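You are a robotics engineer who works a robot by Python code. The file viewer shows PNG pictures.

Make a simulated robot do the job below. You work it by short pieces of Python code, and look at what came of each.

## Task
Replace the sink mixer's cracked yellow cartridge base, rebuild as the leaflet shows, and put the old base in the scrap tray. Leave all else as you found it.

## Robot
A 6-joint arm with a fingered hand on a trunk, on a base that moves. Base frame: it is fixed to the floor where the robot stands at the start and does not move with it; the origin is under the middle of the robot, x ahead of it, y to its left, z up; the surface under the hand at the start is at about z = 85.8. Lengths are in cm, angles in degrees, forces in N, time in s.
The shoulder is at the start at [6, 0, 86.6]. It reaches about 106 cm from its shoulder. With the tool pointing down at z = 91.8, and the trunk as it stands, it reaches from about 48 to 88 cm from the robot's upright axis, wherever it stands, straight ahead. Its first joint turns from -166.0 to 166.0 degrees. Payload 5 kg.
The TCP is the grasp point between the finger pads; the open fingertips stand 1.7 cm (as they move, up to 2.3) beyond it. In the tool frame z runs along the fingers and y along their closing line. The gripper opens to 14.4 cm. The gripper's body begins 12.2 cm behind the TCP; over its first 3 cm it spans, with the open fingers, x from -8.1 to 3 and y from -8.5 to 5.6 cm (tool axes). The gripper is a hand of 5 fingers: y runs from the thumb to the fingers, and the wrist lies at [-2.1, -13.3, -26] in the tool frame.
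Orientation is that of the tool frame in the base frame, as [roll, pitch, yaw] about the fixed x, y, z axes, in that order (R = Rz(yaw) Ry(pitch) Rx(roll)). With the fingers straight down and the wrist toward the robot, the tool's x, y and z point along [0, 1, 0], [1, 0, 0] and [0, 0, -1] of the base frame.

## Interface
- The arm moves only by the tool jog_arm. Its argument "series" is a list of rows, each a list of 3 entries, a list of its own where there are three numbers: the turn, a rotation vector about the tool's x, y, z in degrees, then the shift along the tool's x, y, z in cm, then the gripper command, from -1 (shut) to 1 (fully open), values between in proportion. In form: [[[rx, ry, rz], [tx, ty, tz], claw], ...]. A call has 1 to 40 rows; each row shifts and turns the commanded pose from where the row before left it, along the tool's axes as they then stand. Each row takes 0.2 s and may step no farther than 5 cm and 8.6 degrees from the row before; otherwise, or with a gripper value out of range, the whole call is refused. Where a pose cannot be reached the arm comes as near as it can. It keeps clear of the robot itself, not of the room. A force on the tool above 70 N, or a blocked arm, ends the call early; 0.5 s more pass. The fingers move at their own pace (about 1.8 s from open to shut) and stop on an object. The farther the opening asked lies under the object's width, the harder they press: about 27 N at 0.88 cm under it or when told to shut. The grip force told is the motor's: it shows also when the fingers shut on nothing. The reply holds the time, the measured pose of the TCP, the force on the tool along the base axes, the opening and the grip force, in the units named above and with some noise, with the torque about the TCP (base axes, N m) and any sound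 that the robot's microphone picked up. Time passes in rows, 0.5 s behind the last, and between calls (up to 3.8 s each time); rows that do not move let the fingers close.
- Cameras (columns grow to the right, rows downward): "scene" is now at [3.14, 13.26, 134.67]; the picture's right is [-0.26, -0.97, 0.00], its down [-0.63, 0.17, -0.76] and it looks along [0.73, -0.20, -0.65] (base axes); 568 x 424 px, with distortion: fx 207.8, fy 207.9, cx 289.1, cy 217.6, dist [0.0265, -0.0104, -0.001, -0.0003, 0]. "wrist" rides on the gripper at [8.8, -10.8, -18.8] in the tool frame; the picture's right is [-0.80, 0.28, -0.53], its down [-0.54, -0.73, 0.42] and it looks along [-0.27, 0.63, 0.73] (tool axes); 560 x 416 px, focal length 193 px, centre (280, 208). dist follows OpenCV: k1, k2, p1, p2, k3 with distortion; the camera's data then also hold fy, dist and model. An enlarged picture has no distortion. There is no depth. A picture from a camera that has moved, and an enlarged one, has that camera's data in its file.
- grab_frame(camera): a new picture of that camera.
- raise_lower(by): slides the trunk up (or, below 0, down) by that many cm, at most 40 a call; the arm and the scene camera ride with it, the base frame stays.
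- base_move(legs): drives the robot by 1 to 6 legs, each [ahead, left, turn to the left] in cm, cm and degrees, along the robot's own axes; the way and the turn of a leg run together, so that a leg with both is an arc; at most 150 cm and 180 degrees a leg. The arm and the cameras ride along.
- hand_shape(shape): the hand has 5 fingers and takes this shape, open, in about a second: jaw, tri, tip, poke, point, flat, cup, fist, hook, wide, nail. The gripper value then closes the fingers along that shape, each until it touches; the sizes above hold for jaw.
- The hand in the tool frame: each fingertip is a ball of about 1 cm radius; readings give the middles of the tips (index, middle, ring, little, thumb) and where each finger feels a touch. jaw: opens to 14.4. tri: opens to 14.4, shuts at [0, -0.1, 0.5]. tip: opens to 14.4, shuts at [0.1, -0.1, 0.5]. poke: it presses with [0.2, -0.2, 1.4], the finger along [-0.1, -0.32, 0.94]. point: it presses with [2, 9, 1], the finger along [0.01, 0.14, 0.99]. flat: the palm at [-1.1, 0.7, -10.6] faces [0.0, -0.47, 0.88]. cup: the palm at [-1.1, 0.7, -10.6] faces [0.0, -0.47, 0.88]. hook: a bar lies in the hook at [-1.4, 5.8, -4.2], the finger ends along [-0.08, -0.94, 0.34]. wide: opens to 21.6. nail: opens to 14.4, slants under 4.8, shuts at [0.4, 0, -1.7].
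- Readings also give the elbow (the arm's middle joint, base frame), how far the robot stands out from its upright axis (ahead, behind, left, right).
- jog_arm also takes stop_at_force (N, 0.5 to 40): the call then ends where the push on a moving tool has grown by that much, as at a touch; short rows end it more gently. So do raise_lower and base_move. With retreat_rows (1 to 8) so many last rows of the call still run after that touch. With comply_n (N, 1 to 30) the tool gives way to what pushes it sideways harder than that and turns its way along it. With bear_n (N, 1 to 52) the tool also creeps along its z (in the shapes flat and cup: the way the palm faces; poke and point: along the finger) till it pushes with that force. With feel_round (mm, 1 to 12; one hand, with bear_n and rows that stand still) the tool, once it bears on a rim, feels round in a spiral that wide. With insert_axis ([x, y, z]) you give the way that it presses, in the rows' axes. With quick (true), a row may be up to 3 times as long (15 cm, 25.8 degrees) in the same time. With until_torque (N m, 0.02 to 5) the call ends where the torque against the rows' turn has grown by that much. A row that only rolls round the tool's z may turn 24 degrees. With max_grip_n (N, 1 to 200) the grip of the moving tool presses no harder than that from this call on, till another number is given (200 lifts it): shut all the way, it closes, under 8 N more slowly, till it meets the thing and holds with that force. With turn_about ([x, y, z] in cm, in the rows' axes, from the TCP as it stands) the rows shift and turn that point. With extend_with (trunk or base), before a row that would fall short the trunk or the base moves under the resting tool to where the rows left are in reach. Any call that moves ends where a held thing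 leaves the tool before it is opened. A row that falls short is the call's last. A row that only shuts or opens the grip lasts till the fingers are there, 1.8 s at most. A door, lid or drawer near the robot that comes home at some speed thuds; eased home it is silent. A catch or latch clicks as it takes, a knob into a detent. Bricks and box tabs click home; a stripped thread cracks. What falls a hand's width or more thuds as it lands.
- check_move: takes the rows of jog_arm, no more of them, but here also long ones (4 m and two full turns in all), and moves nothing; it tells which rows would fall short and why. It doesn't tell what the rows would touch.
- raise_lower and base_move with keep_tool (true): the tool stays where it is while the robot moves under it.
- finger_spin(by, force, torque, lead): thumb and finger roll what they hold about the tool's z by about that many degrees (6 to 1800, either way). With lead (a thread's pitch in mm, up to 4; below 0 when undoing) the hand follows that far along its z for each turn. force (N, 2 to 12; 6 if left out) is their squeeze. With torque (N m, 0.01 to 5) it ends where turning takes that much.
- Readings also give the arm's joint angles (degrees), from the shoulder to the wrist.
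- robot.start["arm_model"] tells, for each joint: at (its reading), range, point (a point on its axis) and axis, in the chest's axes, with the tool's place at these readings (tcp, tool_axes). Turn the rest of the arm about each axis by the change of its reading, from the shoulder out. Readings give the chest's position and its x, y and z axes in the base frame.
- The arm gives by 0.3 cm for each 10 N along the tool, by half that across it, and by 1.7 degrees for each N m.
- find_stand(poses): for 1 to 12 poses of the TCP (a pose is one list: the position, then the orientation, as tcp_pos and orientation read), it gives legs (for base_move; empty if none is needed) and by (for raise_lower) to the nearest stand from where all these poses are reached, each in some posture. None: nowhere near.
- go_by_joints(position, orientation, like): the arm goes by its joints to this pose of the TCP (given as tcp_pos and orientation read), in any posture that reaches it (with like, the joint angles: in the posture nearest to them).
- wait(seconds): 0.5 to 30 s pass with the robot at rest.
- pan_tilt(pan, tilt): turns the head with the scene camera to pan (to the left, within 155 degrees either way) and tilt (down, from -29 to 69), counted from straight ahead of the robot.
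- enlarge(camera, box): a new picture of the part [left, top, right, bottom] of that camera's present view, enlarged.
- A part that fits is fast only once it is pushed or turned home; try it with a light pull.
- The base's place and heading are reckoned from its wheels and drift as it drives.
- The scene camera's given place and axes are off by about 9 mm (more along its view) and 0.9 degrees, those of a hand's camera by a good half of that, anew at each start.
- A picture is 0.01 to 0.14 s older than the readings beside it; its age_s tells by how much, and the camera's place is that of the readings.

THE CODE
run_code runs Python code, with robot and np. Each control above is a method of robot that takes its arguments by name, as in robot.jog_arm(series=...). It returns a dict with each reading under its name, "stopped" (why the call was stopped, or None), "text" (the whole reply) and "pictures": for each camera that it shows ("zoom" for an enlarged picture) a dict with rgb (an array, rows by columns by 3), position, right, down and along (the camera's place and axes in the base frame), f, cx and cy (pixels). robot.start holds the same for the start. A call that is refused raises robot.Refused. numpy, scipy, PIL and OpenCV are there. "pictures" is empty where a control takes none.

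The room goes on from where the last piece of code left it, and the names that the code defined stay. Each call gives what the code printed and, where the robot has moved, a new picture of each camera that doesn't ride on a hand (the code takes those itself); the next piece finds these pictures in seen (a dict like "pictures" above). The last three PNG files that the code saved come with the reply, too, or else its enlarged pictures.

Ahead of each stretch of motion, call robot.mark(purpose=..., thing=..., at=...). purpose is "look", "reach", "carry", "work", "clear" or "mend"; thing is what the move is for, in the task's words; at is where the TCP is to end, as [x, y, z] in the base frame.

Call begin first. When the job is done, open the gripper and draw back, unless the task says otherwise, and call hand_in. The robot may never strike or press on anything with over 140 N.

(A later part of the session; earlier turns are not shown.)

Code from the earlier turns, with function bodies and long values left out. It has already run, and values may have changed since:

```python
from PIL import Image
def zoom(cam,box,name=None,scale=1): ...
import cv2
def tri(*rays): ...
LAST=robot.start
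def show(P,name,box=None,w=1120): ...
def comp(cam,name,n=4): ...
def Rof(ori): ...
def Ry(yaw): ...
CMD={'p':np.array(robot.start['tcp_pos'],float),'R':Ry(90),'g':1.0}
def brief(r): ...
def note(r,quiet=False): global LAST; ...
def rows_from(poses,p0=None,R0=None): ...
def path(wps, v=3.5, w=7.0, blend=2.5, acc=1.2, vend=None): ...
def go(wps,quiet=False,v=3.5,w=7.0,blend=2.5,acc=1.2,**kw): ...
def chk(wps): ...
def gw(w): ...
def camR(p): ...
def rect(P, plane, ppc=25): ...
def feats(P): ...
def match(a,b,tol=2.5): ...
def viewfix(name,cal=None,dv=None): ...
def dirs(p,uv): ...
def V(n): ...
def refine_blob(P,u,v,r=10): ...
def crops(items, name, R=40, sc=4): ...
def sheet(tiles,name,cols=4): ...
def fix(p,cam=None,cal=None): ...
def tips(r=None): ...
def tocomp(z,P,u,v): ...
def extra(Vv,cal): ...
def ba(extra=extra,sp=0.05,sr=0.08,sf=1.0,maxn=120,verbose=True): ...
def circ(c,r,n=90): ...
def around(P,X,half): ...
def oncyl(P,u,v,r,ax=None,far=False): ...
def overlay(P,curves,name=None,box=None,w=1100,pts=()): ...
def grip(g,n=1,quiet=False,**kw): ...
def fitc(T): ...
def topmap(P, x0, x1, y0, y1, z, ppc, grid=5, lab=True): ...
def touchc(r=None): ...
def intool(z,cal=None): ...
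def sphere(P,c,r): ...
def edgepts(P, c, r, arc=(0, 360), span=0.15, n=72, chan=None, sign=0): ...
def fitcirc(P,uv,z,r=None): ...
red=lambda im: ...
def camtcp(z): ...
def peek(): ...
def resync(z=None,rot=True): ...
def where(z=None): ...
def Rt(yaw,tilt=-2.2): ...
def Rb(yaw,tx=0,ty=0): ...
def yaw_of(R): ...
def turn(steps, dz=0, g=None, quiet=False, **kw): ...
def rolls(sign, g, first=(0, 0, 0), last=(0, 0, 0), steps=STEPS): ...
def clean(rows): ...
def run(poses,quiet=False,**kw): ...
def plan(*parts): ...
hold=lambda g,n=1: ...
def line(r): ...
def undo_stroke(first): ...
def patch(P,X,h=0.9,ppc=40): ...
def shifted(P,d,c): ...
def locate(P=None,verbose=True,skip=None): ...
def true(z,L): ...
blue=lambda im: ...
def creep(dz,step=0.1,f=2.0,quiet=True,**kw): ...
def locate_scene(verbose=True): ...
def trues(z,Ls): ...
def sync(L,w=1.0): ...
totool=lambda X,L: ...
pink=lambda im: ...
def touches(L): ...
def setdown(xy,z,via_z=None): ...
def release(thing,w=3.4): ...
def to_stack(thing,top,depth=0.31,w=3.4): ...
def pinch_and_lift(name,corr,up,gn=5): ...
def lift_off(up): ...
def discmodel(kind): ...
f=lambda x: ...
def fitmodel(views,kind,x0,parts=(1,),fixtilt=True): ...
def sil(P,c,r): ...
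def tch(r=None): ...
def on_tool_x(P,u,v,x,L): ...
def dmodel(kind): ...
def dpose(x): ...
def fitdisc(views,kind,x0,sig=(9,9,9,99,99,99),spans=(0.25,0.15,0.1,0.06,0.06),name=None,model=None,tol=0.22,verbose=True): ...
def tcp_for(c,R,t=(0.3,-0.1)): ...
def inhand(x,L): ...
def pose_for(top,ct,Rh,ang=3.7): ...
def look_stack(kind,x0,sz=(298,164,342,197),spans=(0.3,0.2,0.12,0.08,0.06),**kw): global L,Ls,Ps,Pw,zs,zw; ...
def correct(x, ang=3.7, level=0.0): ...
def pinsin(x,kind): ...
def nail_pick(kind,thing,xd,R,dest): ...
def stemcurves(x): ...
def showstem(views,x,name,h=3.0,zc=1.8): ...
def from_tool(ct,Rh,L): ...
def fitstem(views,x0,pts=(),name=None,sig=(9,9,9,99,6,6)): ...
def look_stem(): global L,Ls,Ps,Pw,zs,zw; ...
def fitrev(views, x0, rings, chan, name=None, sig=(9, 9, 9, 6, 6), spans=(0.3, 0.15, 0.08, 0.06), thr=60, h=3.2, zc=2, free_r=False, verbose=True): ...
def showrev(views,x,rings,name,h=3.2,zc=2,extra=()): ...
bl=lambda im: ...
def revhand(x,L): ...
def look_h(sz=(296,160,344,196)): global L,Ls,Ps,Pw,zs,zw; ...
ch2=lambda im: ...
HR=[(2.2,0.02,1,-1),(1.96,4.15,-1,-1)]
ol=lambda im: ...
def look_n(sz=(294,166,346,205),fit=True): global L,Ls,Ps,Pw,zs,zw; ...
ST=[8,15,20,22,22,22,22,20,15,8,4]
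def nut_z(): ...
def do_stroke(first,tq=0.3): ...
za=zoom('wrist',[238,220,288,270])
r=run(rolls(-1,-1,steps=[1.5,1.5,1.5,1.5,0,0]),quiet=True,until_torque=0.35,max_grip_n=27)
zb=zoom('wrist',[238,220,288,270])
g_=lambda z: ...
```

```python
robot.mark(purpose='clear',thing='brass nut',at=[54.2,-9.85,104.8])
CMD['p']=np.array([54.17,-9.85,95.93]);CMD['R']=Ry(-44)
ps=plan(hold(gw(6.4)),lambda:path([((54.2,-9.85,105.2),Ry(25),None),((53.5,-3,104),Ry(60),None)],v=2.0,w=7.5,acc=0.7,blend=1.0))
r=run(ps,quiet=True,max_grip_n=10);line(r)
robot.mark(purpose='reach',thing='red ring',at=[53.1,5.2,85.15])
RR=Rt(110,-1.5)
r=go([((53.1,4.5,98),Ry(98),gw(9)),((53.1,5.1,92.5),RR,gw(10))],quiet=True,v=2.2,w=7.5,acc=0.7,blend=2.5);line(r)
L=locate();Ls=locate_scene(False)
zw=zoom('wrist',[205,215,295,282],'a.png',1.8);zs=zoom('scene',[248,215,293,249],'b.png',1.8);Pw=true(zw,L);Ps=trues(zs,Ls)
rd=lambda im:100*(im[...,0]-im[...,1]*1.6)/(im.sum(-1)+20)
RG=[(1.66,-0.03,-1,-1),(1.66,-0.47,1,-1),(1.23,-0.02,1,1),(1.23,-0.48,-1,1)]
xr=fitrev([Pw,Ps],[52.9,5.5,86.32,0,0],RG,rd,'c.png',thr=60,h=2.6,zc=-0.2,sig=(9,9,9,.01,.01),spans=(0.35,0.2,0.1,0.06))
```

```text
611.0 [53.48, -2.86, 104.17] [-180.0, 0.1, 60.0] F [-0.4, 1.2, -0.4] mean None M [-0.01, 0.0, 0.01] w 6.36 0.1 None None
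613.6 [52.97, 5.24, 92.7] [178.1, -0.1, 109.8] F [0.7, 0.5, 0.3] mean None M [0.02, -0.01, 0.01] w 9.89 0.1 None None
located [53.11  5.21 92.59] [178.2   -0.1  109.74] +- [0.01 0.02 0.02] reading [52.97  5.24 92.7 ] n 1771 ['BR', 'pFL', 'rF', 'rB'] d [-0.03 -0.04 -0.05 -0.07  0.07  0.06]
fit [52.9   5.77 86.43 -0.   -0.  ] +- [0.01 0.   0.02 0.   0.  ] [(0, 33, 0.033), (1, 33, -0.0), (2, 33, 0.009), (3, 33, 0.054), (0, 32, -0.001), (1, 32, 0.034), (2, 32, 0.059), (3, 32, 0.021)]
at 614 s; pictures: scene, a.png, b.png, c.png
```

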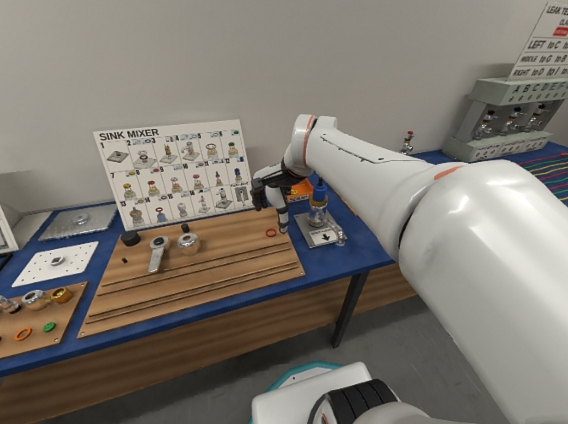

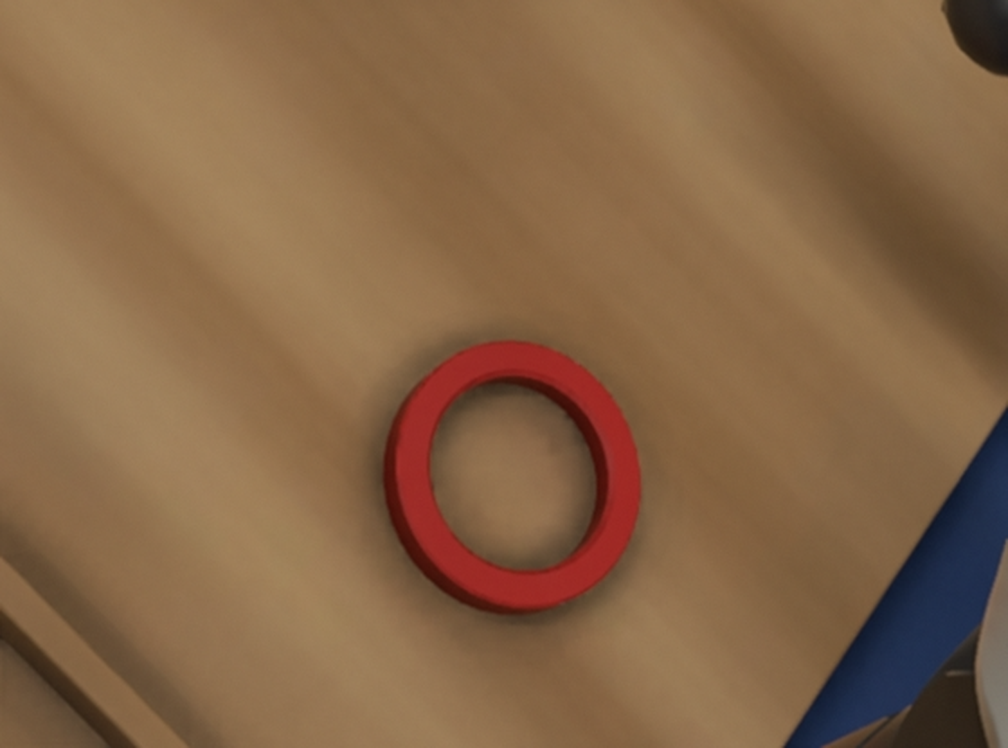

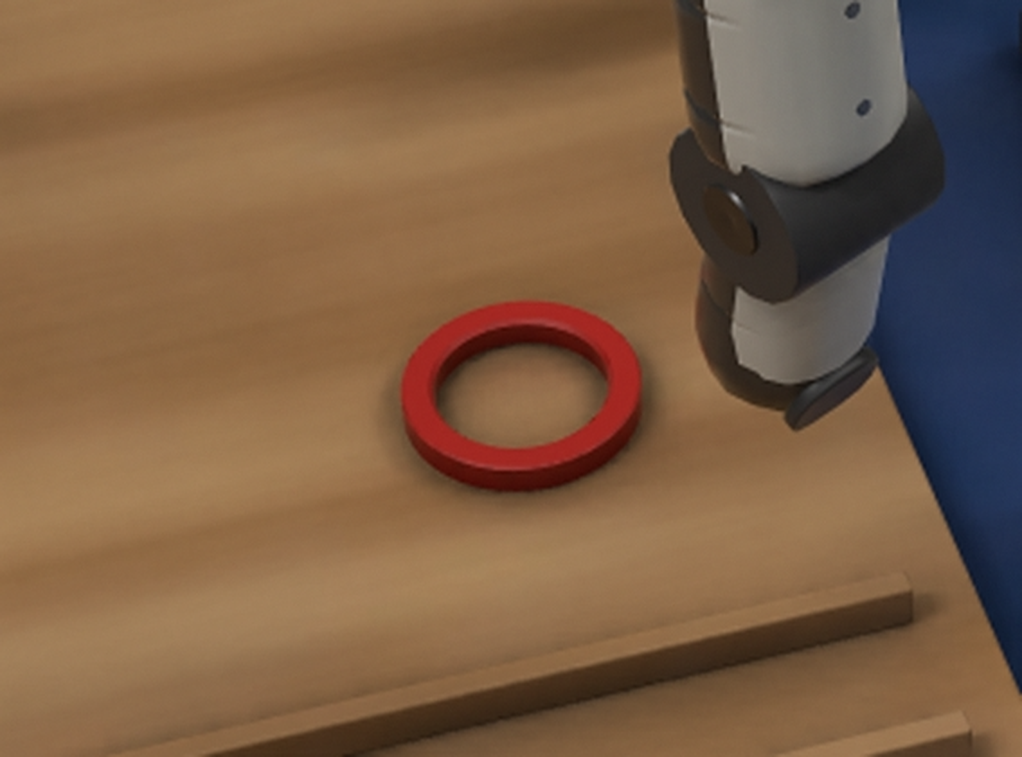

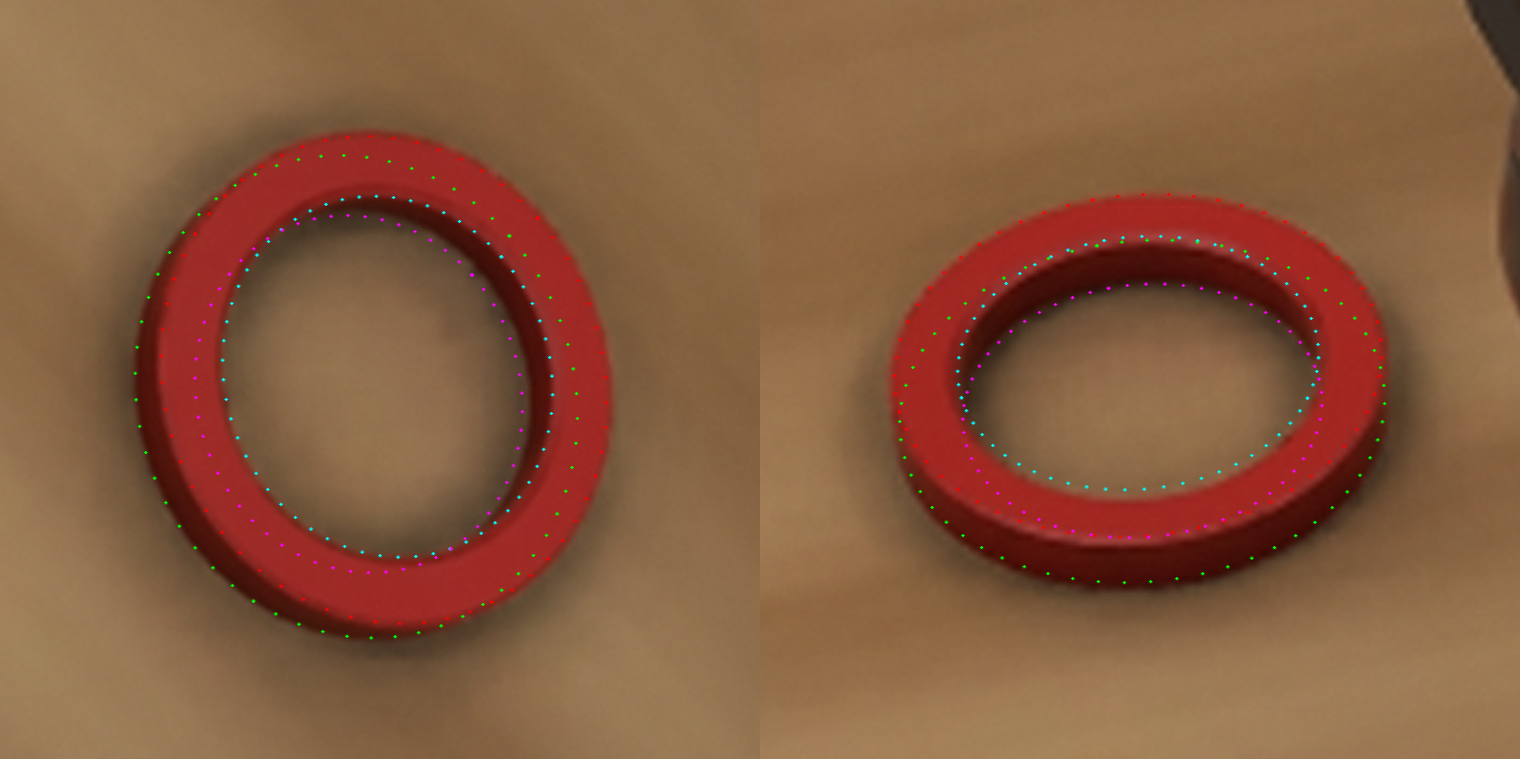

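```python
RG=[(1.68,-0.05,-1,-1),(1.68,-0.47,1,-1),(1.26,-0.05,1,1),(1.26,-0.48,-1,1)]
r=note(robot.hand_shape(shape='nail'),True);CMD['g']=1
CMD['p']=CMD['p']+0.7*(L['p']-CMD['p'])
xy=tcp_for(xr,RR,(0.35,-0.12));print(xy)
ps=plan(lambda:path([((*xy,88.8),RR,gw(4.0))],v=0.7,acc=0.5),lambda:path([((*xy,85.85),RR,None)],v=0.7,acc=0.35))
ps=[(p,R,(gw(4.0) if i>=4 else g)) for i,(p,R,g) in enumerate(ps)]
r=run(ps,quiet=True,stop_at_force=4);line(r);tch()
L=locate()
zw=zoom('wrist',[225,195,315,262],'a.png',1.8)
zs=zoom('scene',[248,215,293,249],'b.png',1.8)
xr=fitrev([true(zw,L)],[xr[0],xr[1],86.34,0,0],RG,rd,thr=60,sig=(9,9,.01,.01,.01))
```

```text
[53.13  5.48]
618.3 [53.08, 5.46, 85.93] [178.2, -0.1, 109.7] F [-1.0, -0.1, -0.1] mean None M [0.01, 0.01, 0.02] w 4.05 0.0 None None
['fingertips: [[0.19, 3.07, -1.59], [-1.22, -0.54, -6.7], [-3.5, -0.97, -7.8], [-5.12, -1.24, -8.78], [0.34, -3.12, -1.81]]']
located [53.24  5.54 85.79] [178.27  -0.12 109.74] +- [0.01 0.02 0.02] reading [53.08  5.46 85.93] n 841 ['pFL'] d [ 0.09  0.02 -0.03 -0.    0.07  0.03]
fit [52.99  5.73 86.34 -0.   -0.  ] +- [0.01 0.01 0.   0.   0.  ] [(0, 33, 0.004), (1, 23, 0.011), (2, 28, 0.011), (3, 33, 0.012)]
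at 618 s; pictures: scene, a.png, b.png
```

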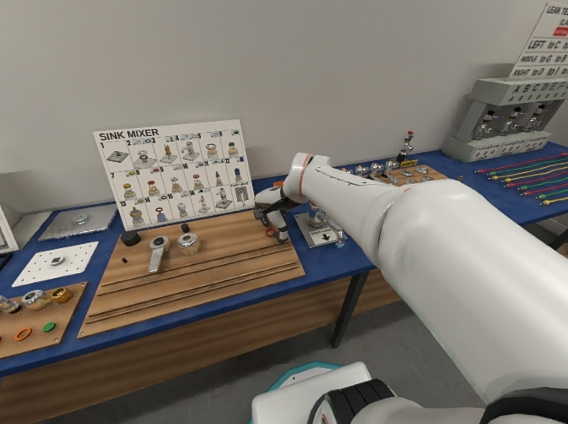

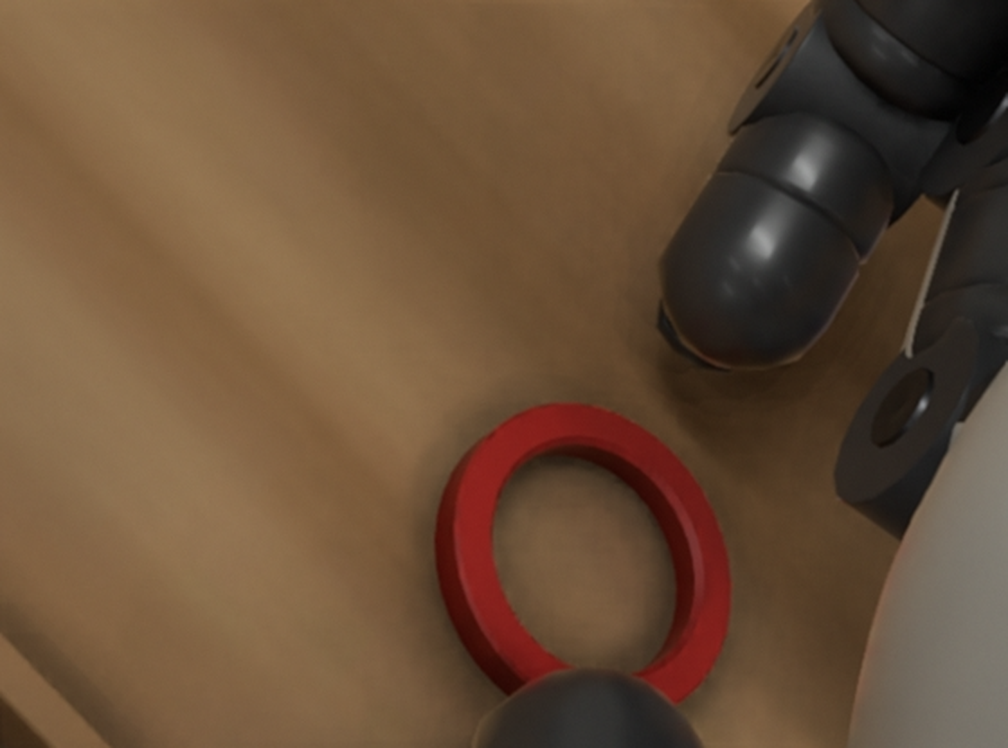

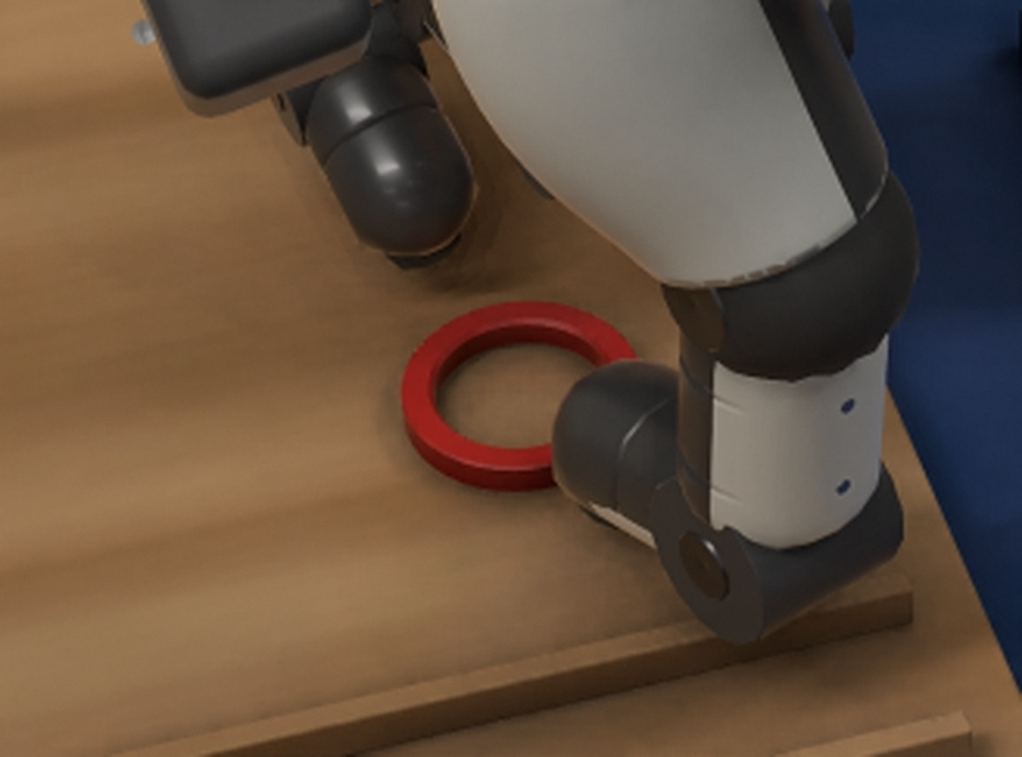

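```python
nail_pick('red','red ring',xr,RR,[54.45,-10.3,99.3])
L=locate();Ls=locate_scene(False)
zw=zoom('wrist',[230,200,310,260],'a.png',1.8)
zs=zoom('scene',[248,209,293,243],'b.png',1.8);Pw=true(zw,L);Ps=trues(zs,Ls)
x=fitrev([Pw,Ps],np.r_[L['p']+L['R'].apply([0.45,-0.12,-0.95]),0,0],RG,rd,'c.png',thr=60,h=2.6,zc=-0.2,sig=(9,9,9,30,30),spans=(0.3,0.2,0.1,0.06));ct,Rh=revhand(x,L)
```

```text
619.3 [53.08, 5.52, 85.49] [178.2, -0.1, 109.7] F [-0.3, -0.1, -0.6] mean None M [0.01, 0.01, 0.03] w 4.05 0.1 None None
620.3 [52.99, 5.53, 85.29] [178.4, -0.1, 109.6] F [0.0, 0.3, 2.9] mean [0.1, 0.03, 1.48] M [-0.05, 0.14, 0.01] w 4.04 0.0 None None
['fingertips: [[0.19, 3.07, -1.59], [-1.22, -0.54, -6.7], [-3.5, -0.97, -7.8], [-5.12, -1.24, -8.78], [0.34, -3.12, -1.81]]', 'touch: [-, -, -, -, [0.09, -5.6, -1.38]]']
621.6 [53.11, 5.38, 85.27] [178.2, -0.1, 109.7] F [-0.1, -0.6, 4.0] mean [0.03, -0.15, 2.8] M [0.01, -0.04, -0.02] w 2.6 4.9 None None
['fingertips: [[0.34, 2.07, -1.55], [-1.27, -0.63, -7.31], [-3.48, -0.96, -8.29], [-5.05, -1.29, -9.21], [0.34, -2.59, -1.78]]', 'touch: [[0.48, 1.48, -0.95], -, -, -, [0.54, -1.93, -0.97]]']
located [53.19  5.36 85.11] [178.29  -0.11 109.73] +- [0.01 0.02 0.02] reading [53.11  5.38 85.27] n 832 ['pFL'] d [ 0.17 -0.02 -0.04  0.05  0.02 -0.03]
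622.9 [53.16, 5.35, 87.74] [178.1, 0.0, 109.7] F [-0.5, 0.0, -0.4] mean None M [0.01, -0.02, 0.03] w 2.43 5.9 None None
['fingertips: [[0.34, 2.07, -1.55], [-1.14, -0.36, -8.27], [-3.63, -0.71, -9.24], [-5.21, -0.78, -9.99], [0.34, -2.59, -1.78]]', 'touch: [[0.73, 1.45, -0.58], -, -, -, [0.52, -1.8, -0.82]]']
located [53.12  5.33 87.53] [178.23  -0.08 109.72] +- [0.01 0.01 0.01] reading [53.16  5.35 87.74] n 1037 ['pFL', 'rF'] d [ 0.16  0.07  0.03  0.07 -0.06  0.07]
fit [52.77  5.83 88.56  0.59 -0.37] +- [0.02 0.01 0.02 0.32 0.21] [(0, 33, -0.003), (1, 22, -0.001), (2, 22, -0.007), (3, 32, 0.004), (0, 31, -0.008), (1, 19, 0.001), (2, 19, 0.005), (3, 27, 0.007)]
in tool [ 0.59 -0.13 -1.03] [-0.01  0.02 -1.  ]
at 623 s; pictures: scene, a.png, b.png, c.png
```

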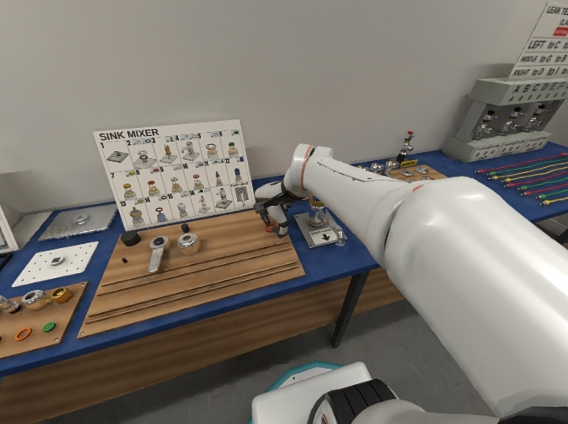

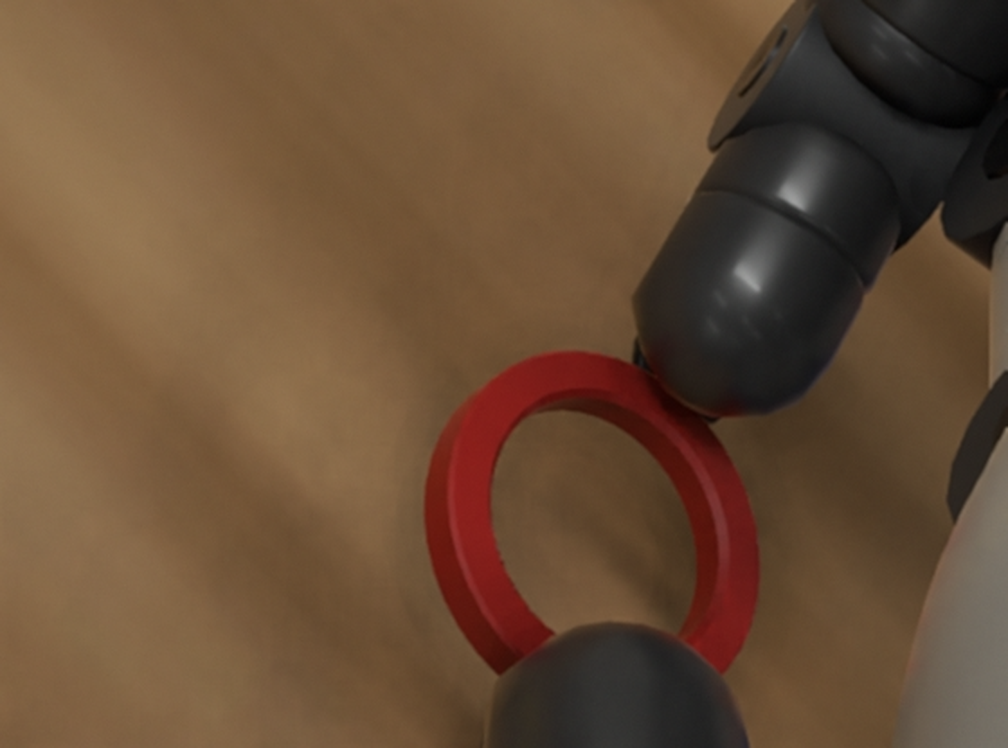

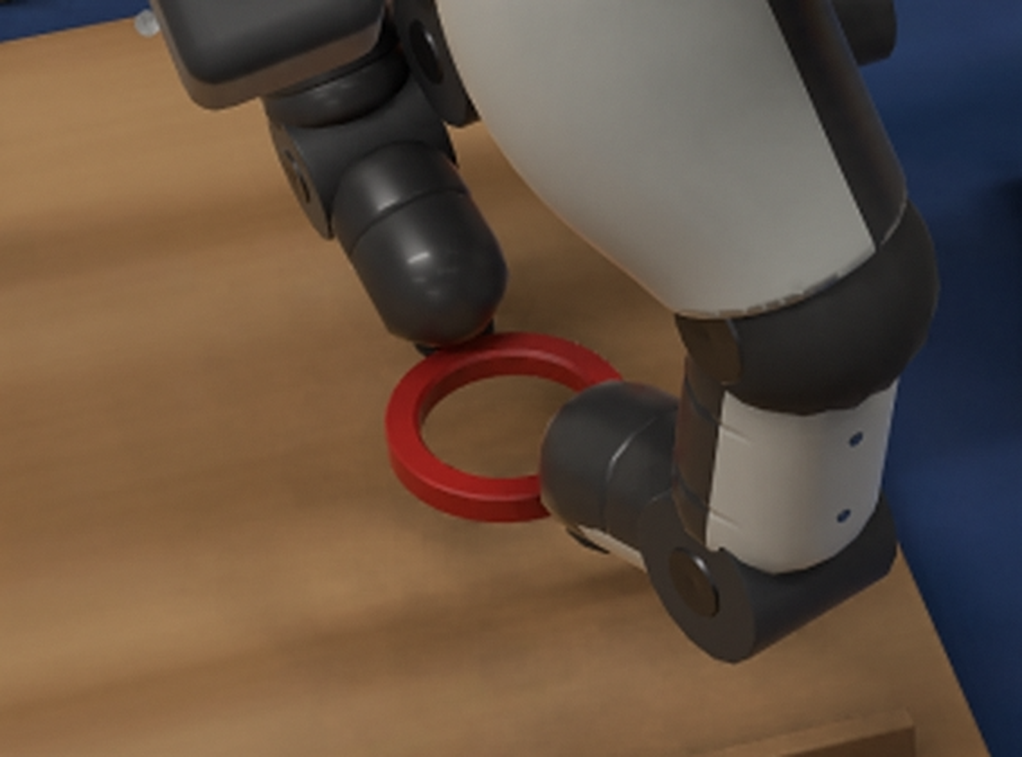

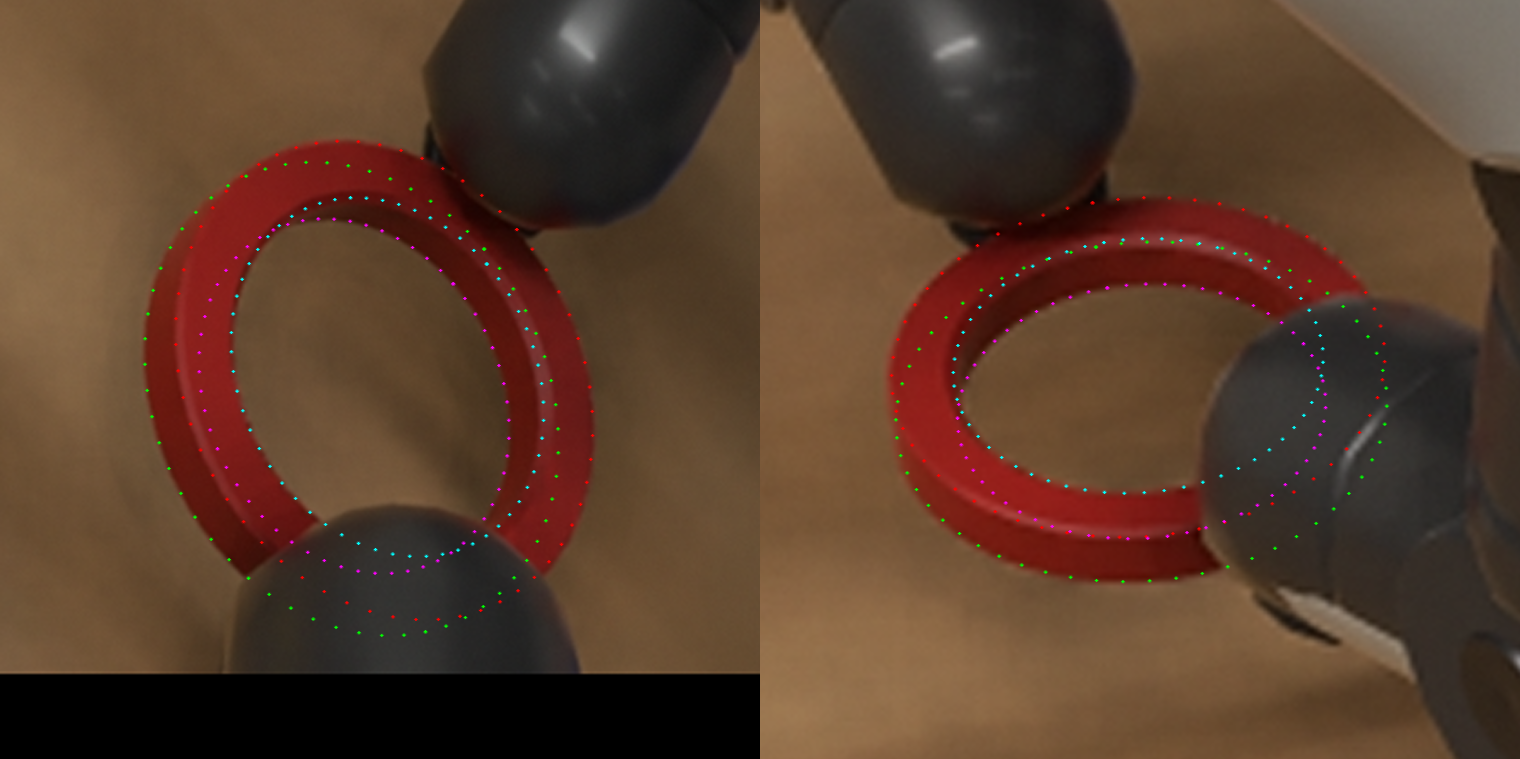

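```python
import inspect
r=robot.grab_frame(camera='scene');Image.fromarray(r['pictures']['scene']['rgb']).resize((1136,848),Image.LANCZOS).save('a.png')
r=robot.grab_frame(camera='wrist');Image.fromarray(r['pictures']['wrist']['rgb']).resize((1120,832),Image.LANCZOS).save('b.png')
z=zoom('scene',[296,160,344,196],'c.png',1.5)
print(L['p'],CMD['p']);line(LAST);tch()
```

```text
[53.12  5.33 87.53] [53.19  5.36 87.61]
622.9 [53.16, 5.35, 87.74] [178.1, 0.0, 109.7] F [-0.5, 0.0, -0.4] mean None M [0.01, -0.02, 0.03] w 2.43 5.9 None None
['fingertips: [[0.34, 2.07, -1.55], [-1.14, -0.36, -8.27], [-3.63, -0.71, -9.24], [-5.21, -0.78, -9.99], [0.34, -2.59, -1.78]]', 'touch: [[0.73, 1.45, -0.58], -, -, -, [0.52, -1.8, -0.82]]']
at 623 s; pictures: a.png, b.png, c.png
```

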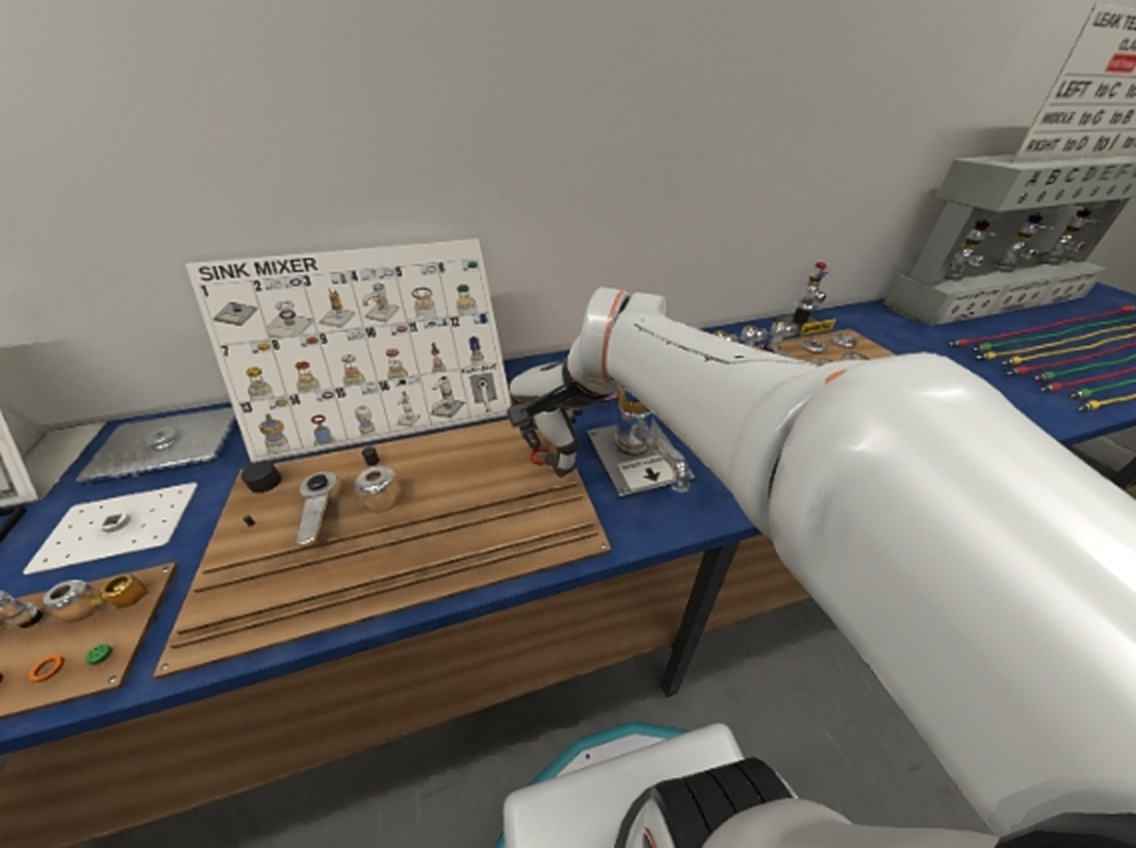

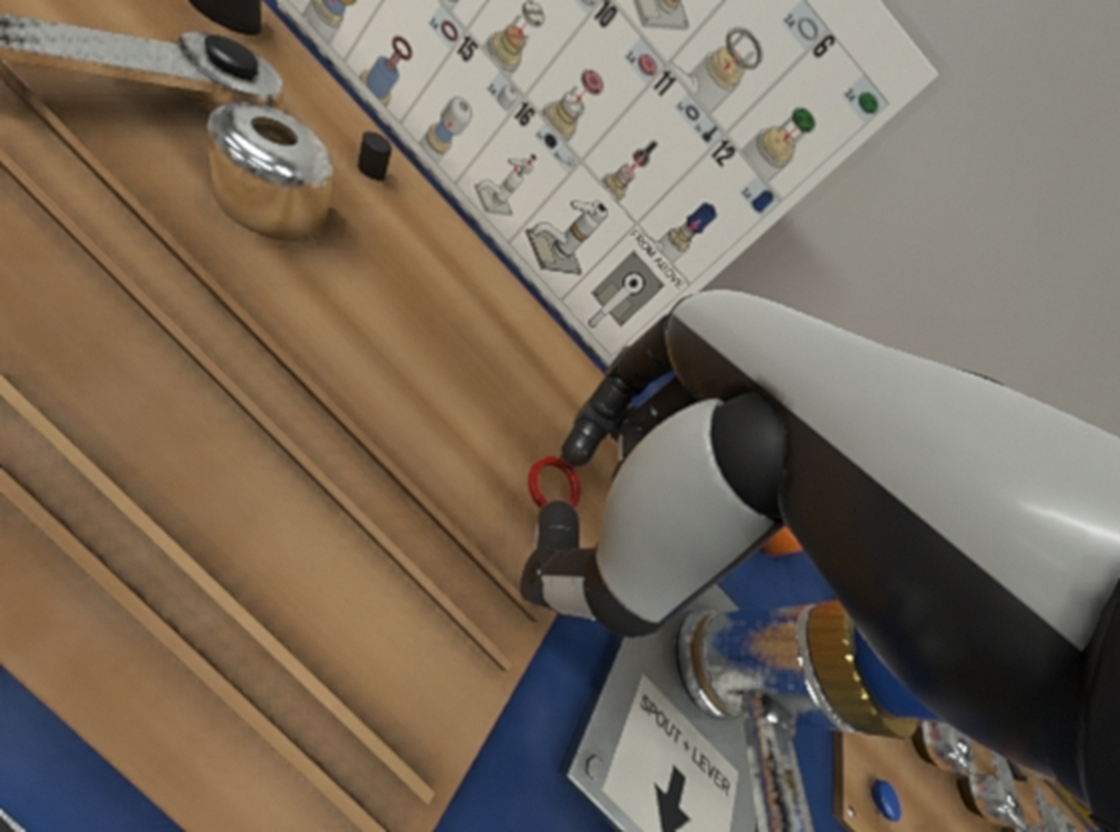

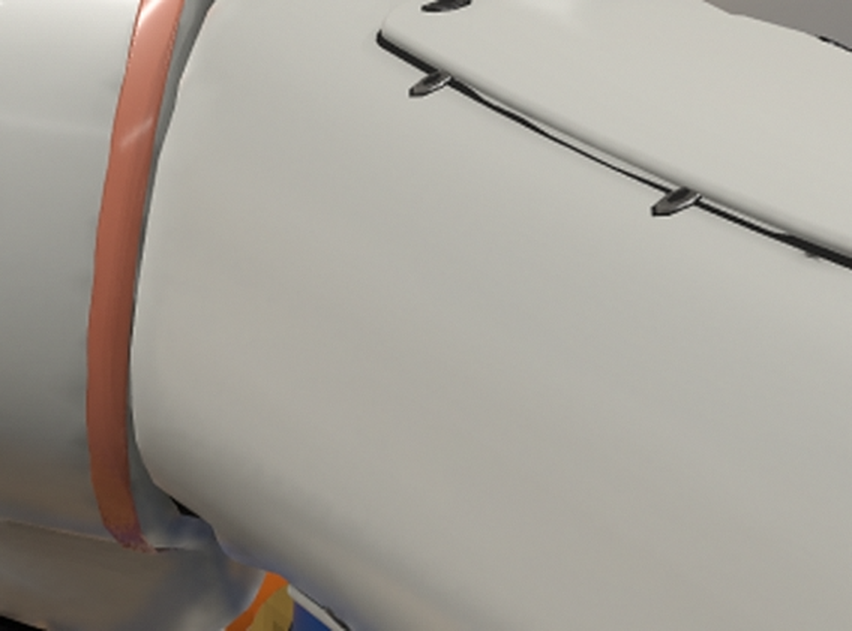

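```python
CMD['p']=L['p'].copy()
HC=np.array([54.25,-9.83])
RR=Rt(110,-1.5)
def pr_(z,dxy=(0,0)): return np.r_[HC+np.array(dxy),z]-RR.apply(ct)
pH=pr_(101.15,(0,0.17));pT=pH.copy();pT[2]=103.9
robot.mark(purpose='carry',thing='red ring',at=[float(v) for v in pr_(100.2)])
r=go([((53.4,4.2,97),RR),((pT[0]-0.1,-2.5,104.3),RR),(pT+[0,0,0.2],RR),(pH,RR)],quiet=True,blend=1.2,v=3.0)
line(r);tch()
L=locate();print(L['p'],CMD['p'])
zw=true(zoom('wrist',[235,200,315,260]),L);Ls=locate_scene(False);zs=trues(zoom('scene',[296,160,344,196]),Ls)
x0=np.r_[L['p']+L['R'].apply(ct),0,0];print(x0)
x=fitrev([zw,zs],x0,RG,rd,'a.png',h=2.6,zc=0)
print(x)
```

```text
625.9 [54.63, -10.2, 100.01] [178.5, 0.0, 109.8] F [0.8, 0.4, -0.3] mean None M [0.0, 0.01, 0.03] w 2.42 6.4 None None
['fingertips: [[0.34, 2.07, -1.55], [-1.14, -0.36, -8.27], [-3.63, -0.71, -9.24], [-5.21, -0.78, -9.99], [0.34, -2.59, -1.78]]', 'touch: [[0.82, 1.55, -0.58], -, -, -, [0.54, -1.76, -0.82]]']
located [ 54.67 -10.24 100.08] [178.48  -0.12 109.77] +- [0.01 0.01 0.02] reading [ 54.63 -10.2  100.01] n 1462 ['BR', 'FR', 'pBL', 'pFL', 'pFR', 'rF'] d [ 0.05 -0.09  0.02 -0.03  0.02  0.1 ]
[ 54.67 -10.24 100.08] [ 54.6  -10.16 100.12]
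[ 54.32  -9.74 101.1    0.     0.  ]
fit [ 54.26  -9.73 101.2    0.73   1.19] +- [0.01 0.01 0.01 0.29 0.25] [(0, 27, 0.002), (1, 22, 0.024), (2, 22, -0.011), (3, 21, 0.005), (0, 17, -0.006), (1, 27, 0.034), (2, 27, -0.009), (3, 17, -0.005)]
[ 54.26  -9.73 101.2    0.73   1.19]
at 626 s; pictures: scene, a.png
```

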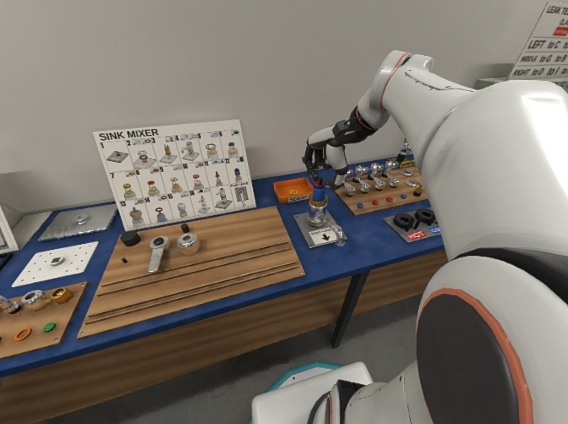

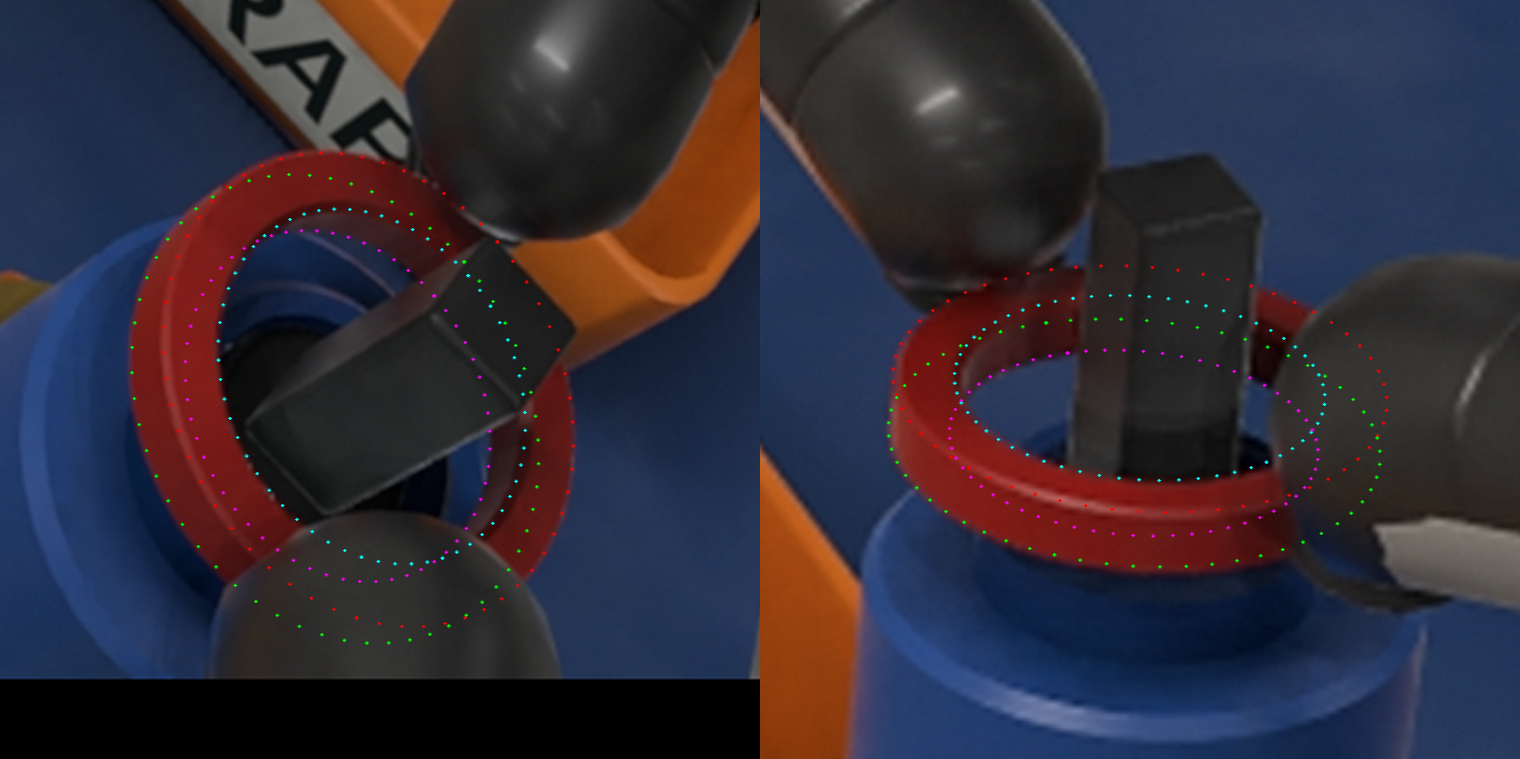

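```python
print(HR)
showrev([zw,zs],[54.25,-9.83,95.41,0,0],[(1.88,4.1),(1.74,4.27),(1.2,4.27),(1.15,4.75)],'a.png',h=2.8,zc=4.6)
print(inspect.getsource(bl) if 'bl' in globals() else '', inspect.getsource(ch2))
```

```text
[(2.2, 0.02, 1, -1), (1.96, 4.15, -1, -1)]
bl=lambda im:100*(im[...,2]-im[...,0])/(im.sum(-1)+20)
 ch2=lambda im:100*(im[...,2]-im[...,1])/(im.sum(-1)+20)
at 626 s; pictures: a.png
```

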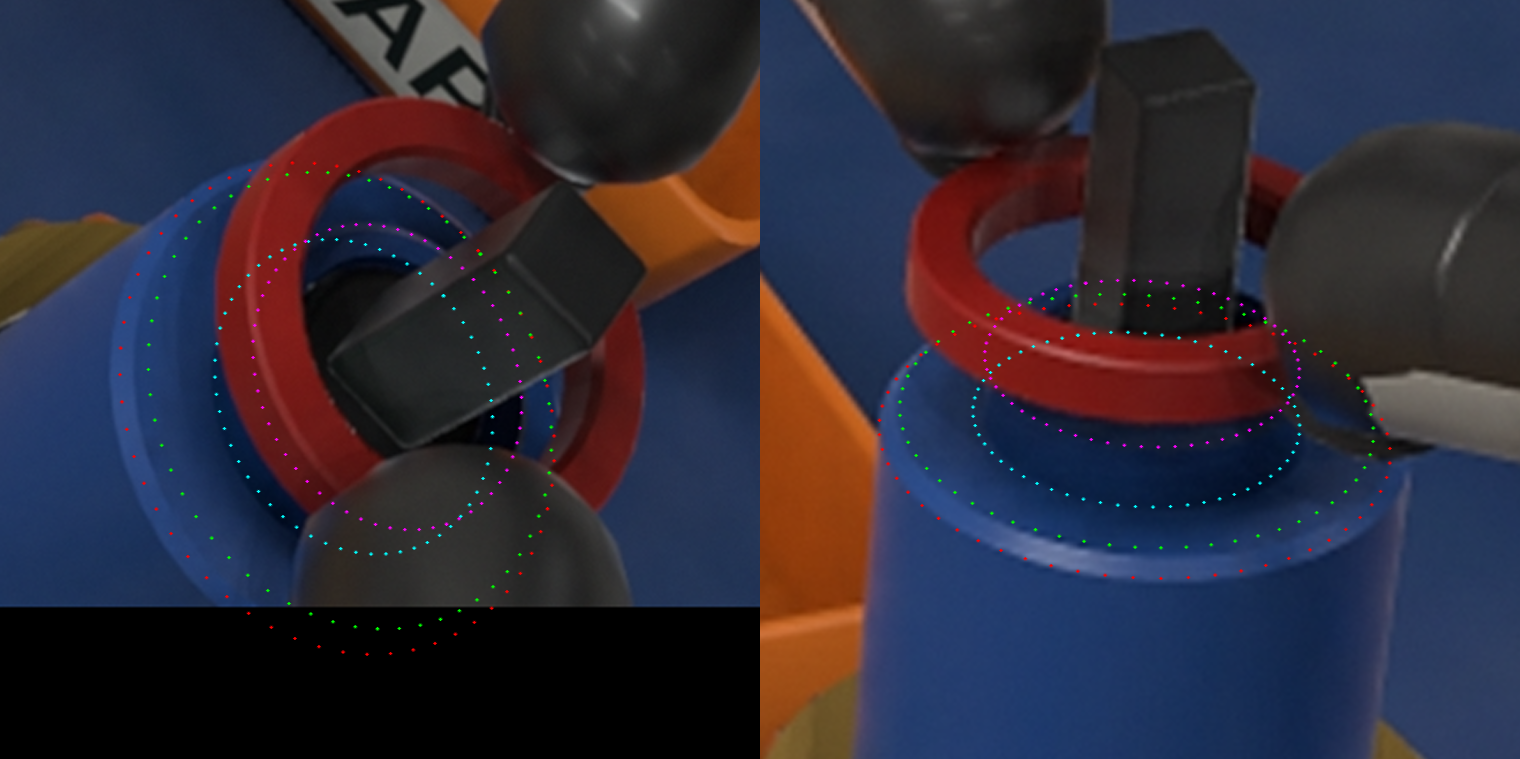

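```python
p0=CMD['p'].copy()
r=run([(p0+[-0.015,-0.08,-0.15],RR,-1),(p0+[-0.02,-0.12,-0.3],RR,-1)],quiet=True,stop_at_force=3)
line(r)
L=locate();print(L['p'],CMD['p'])
zw=true(zoom('wrist',[235,200,315,260]),L);Ls=locate_scene(False);zs=trues(zoom('scene',[296,160,344,196]),Ls)
x0=np.r_[L['p']+L['R'].apply(ct),0,0];print(x0)
x=fitrev([zw,zs],x0,RG,rd,'a.png',h=2.6,zc=0)
showrev([zw,zs],[54.24,-9.87,95.41,0,0],[(1.95,4.12),(1.8,4.27),(1.2,4.27)],'b.png',h=2.8,zc=4.6)
```

```text
626.7 [54.55, -10.23, 99.82] [178.5, 0.1, 109.7] F [-0.6, -0.6, 0.2] mean None M [0.0, -0.02, 0.04] w 2.42 6.1 None None
located [ 54.63 -10.28  99.75] [178.43  -0.07 109.76] +- [0.01 0.01 0.02] reading [ 54.55 -10.23  99.82] n 1452 ['BR', 'FR', 'pBL', 'pFL', 'pFR', 'rF'] d [ 0.12 -0.08 -0.02 -0.03 -0.04 -0.04]
[ 54.63 -10.28  99.75] [ 54.58 -10.28  99.82]
[ 54.29  -9.78 100.77   0.     0.  ]
fit [ 54.22  -9.78 100.84   0.82  -0.28] +- [0.01 0.01 0.01 0.29 0.25] [(0, 26, 0.002), (1, 22, 0.011), (2, 23, -0.028), (3, 21, 0.002), (0, 18, -0.005), (1, 27, 0.011), (2, 27, -0.044), (3, 17, -0.0)]
at 627 s; pictures: scene, a.png, b.png
```

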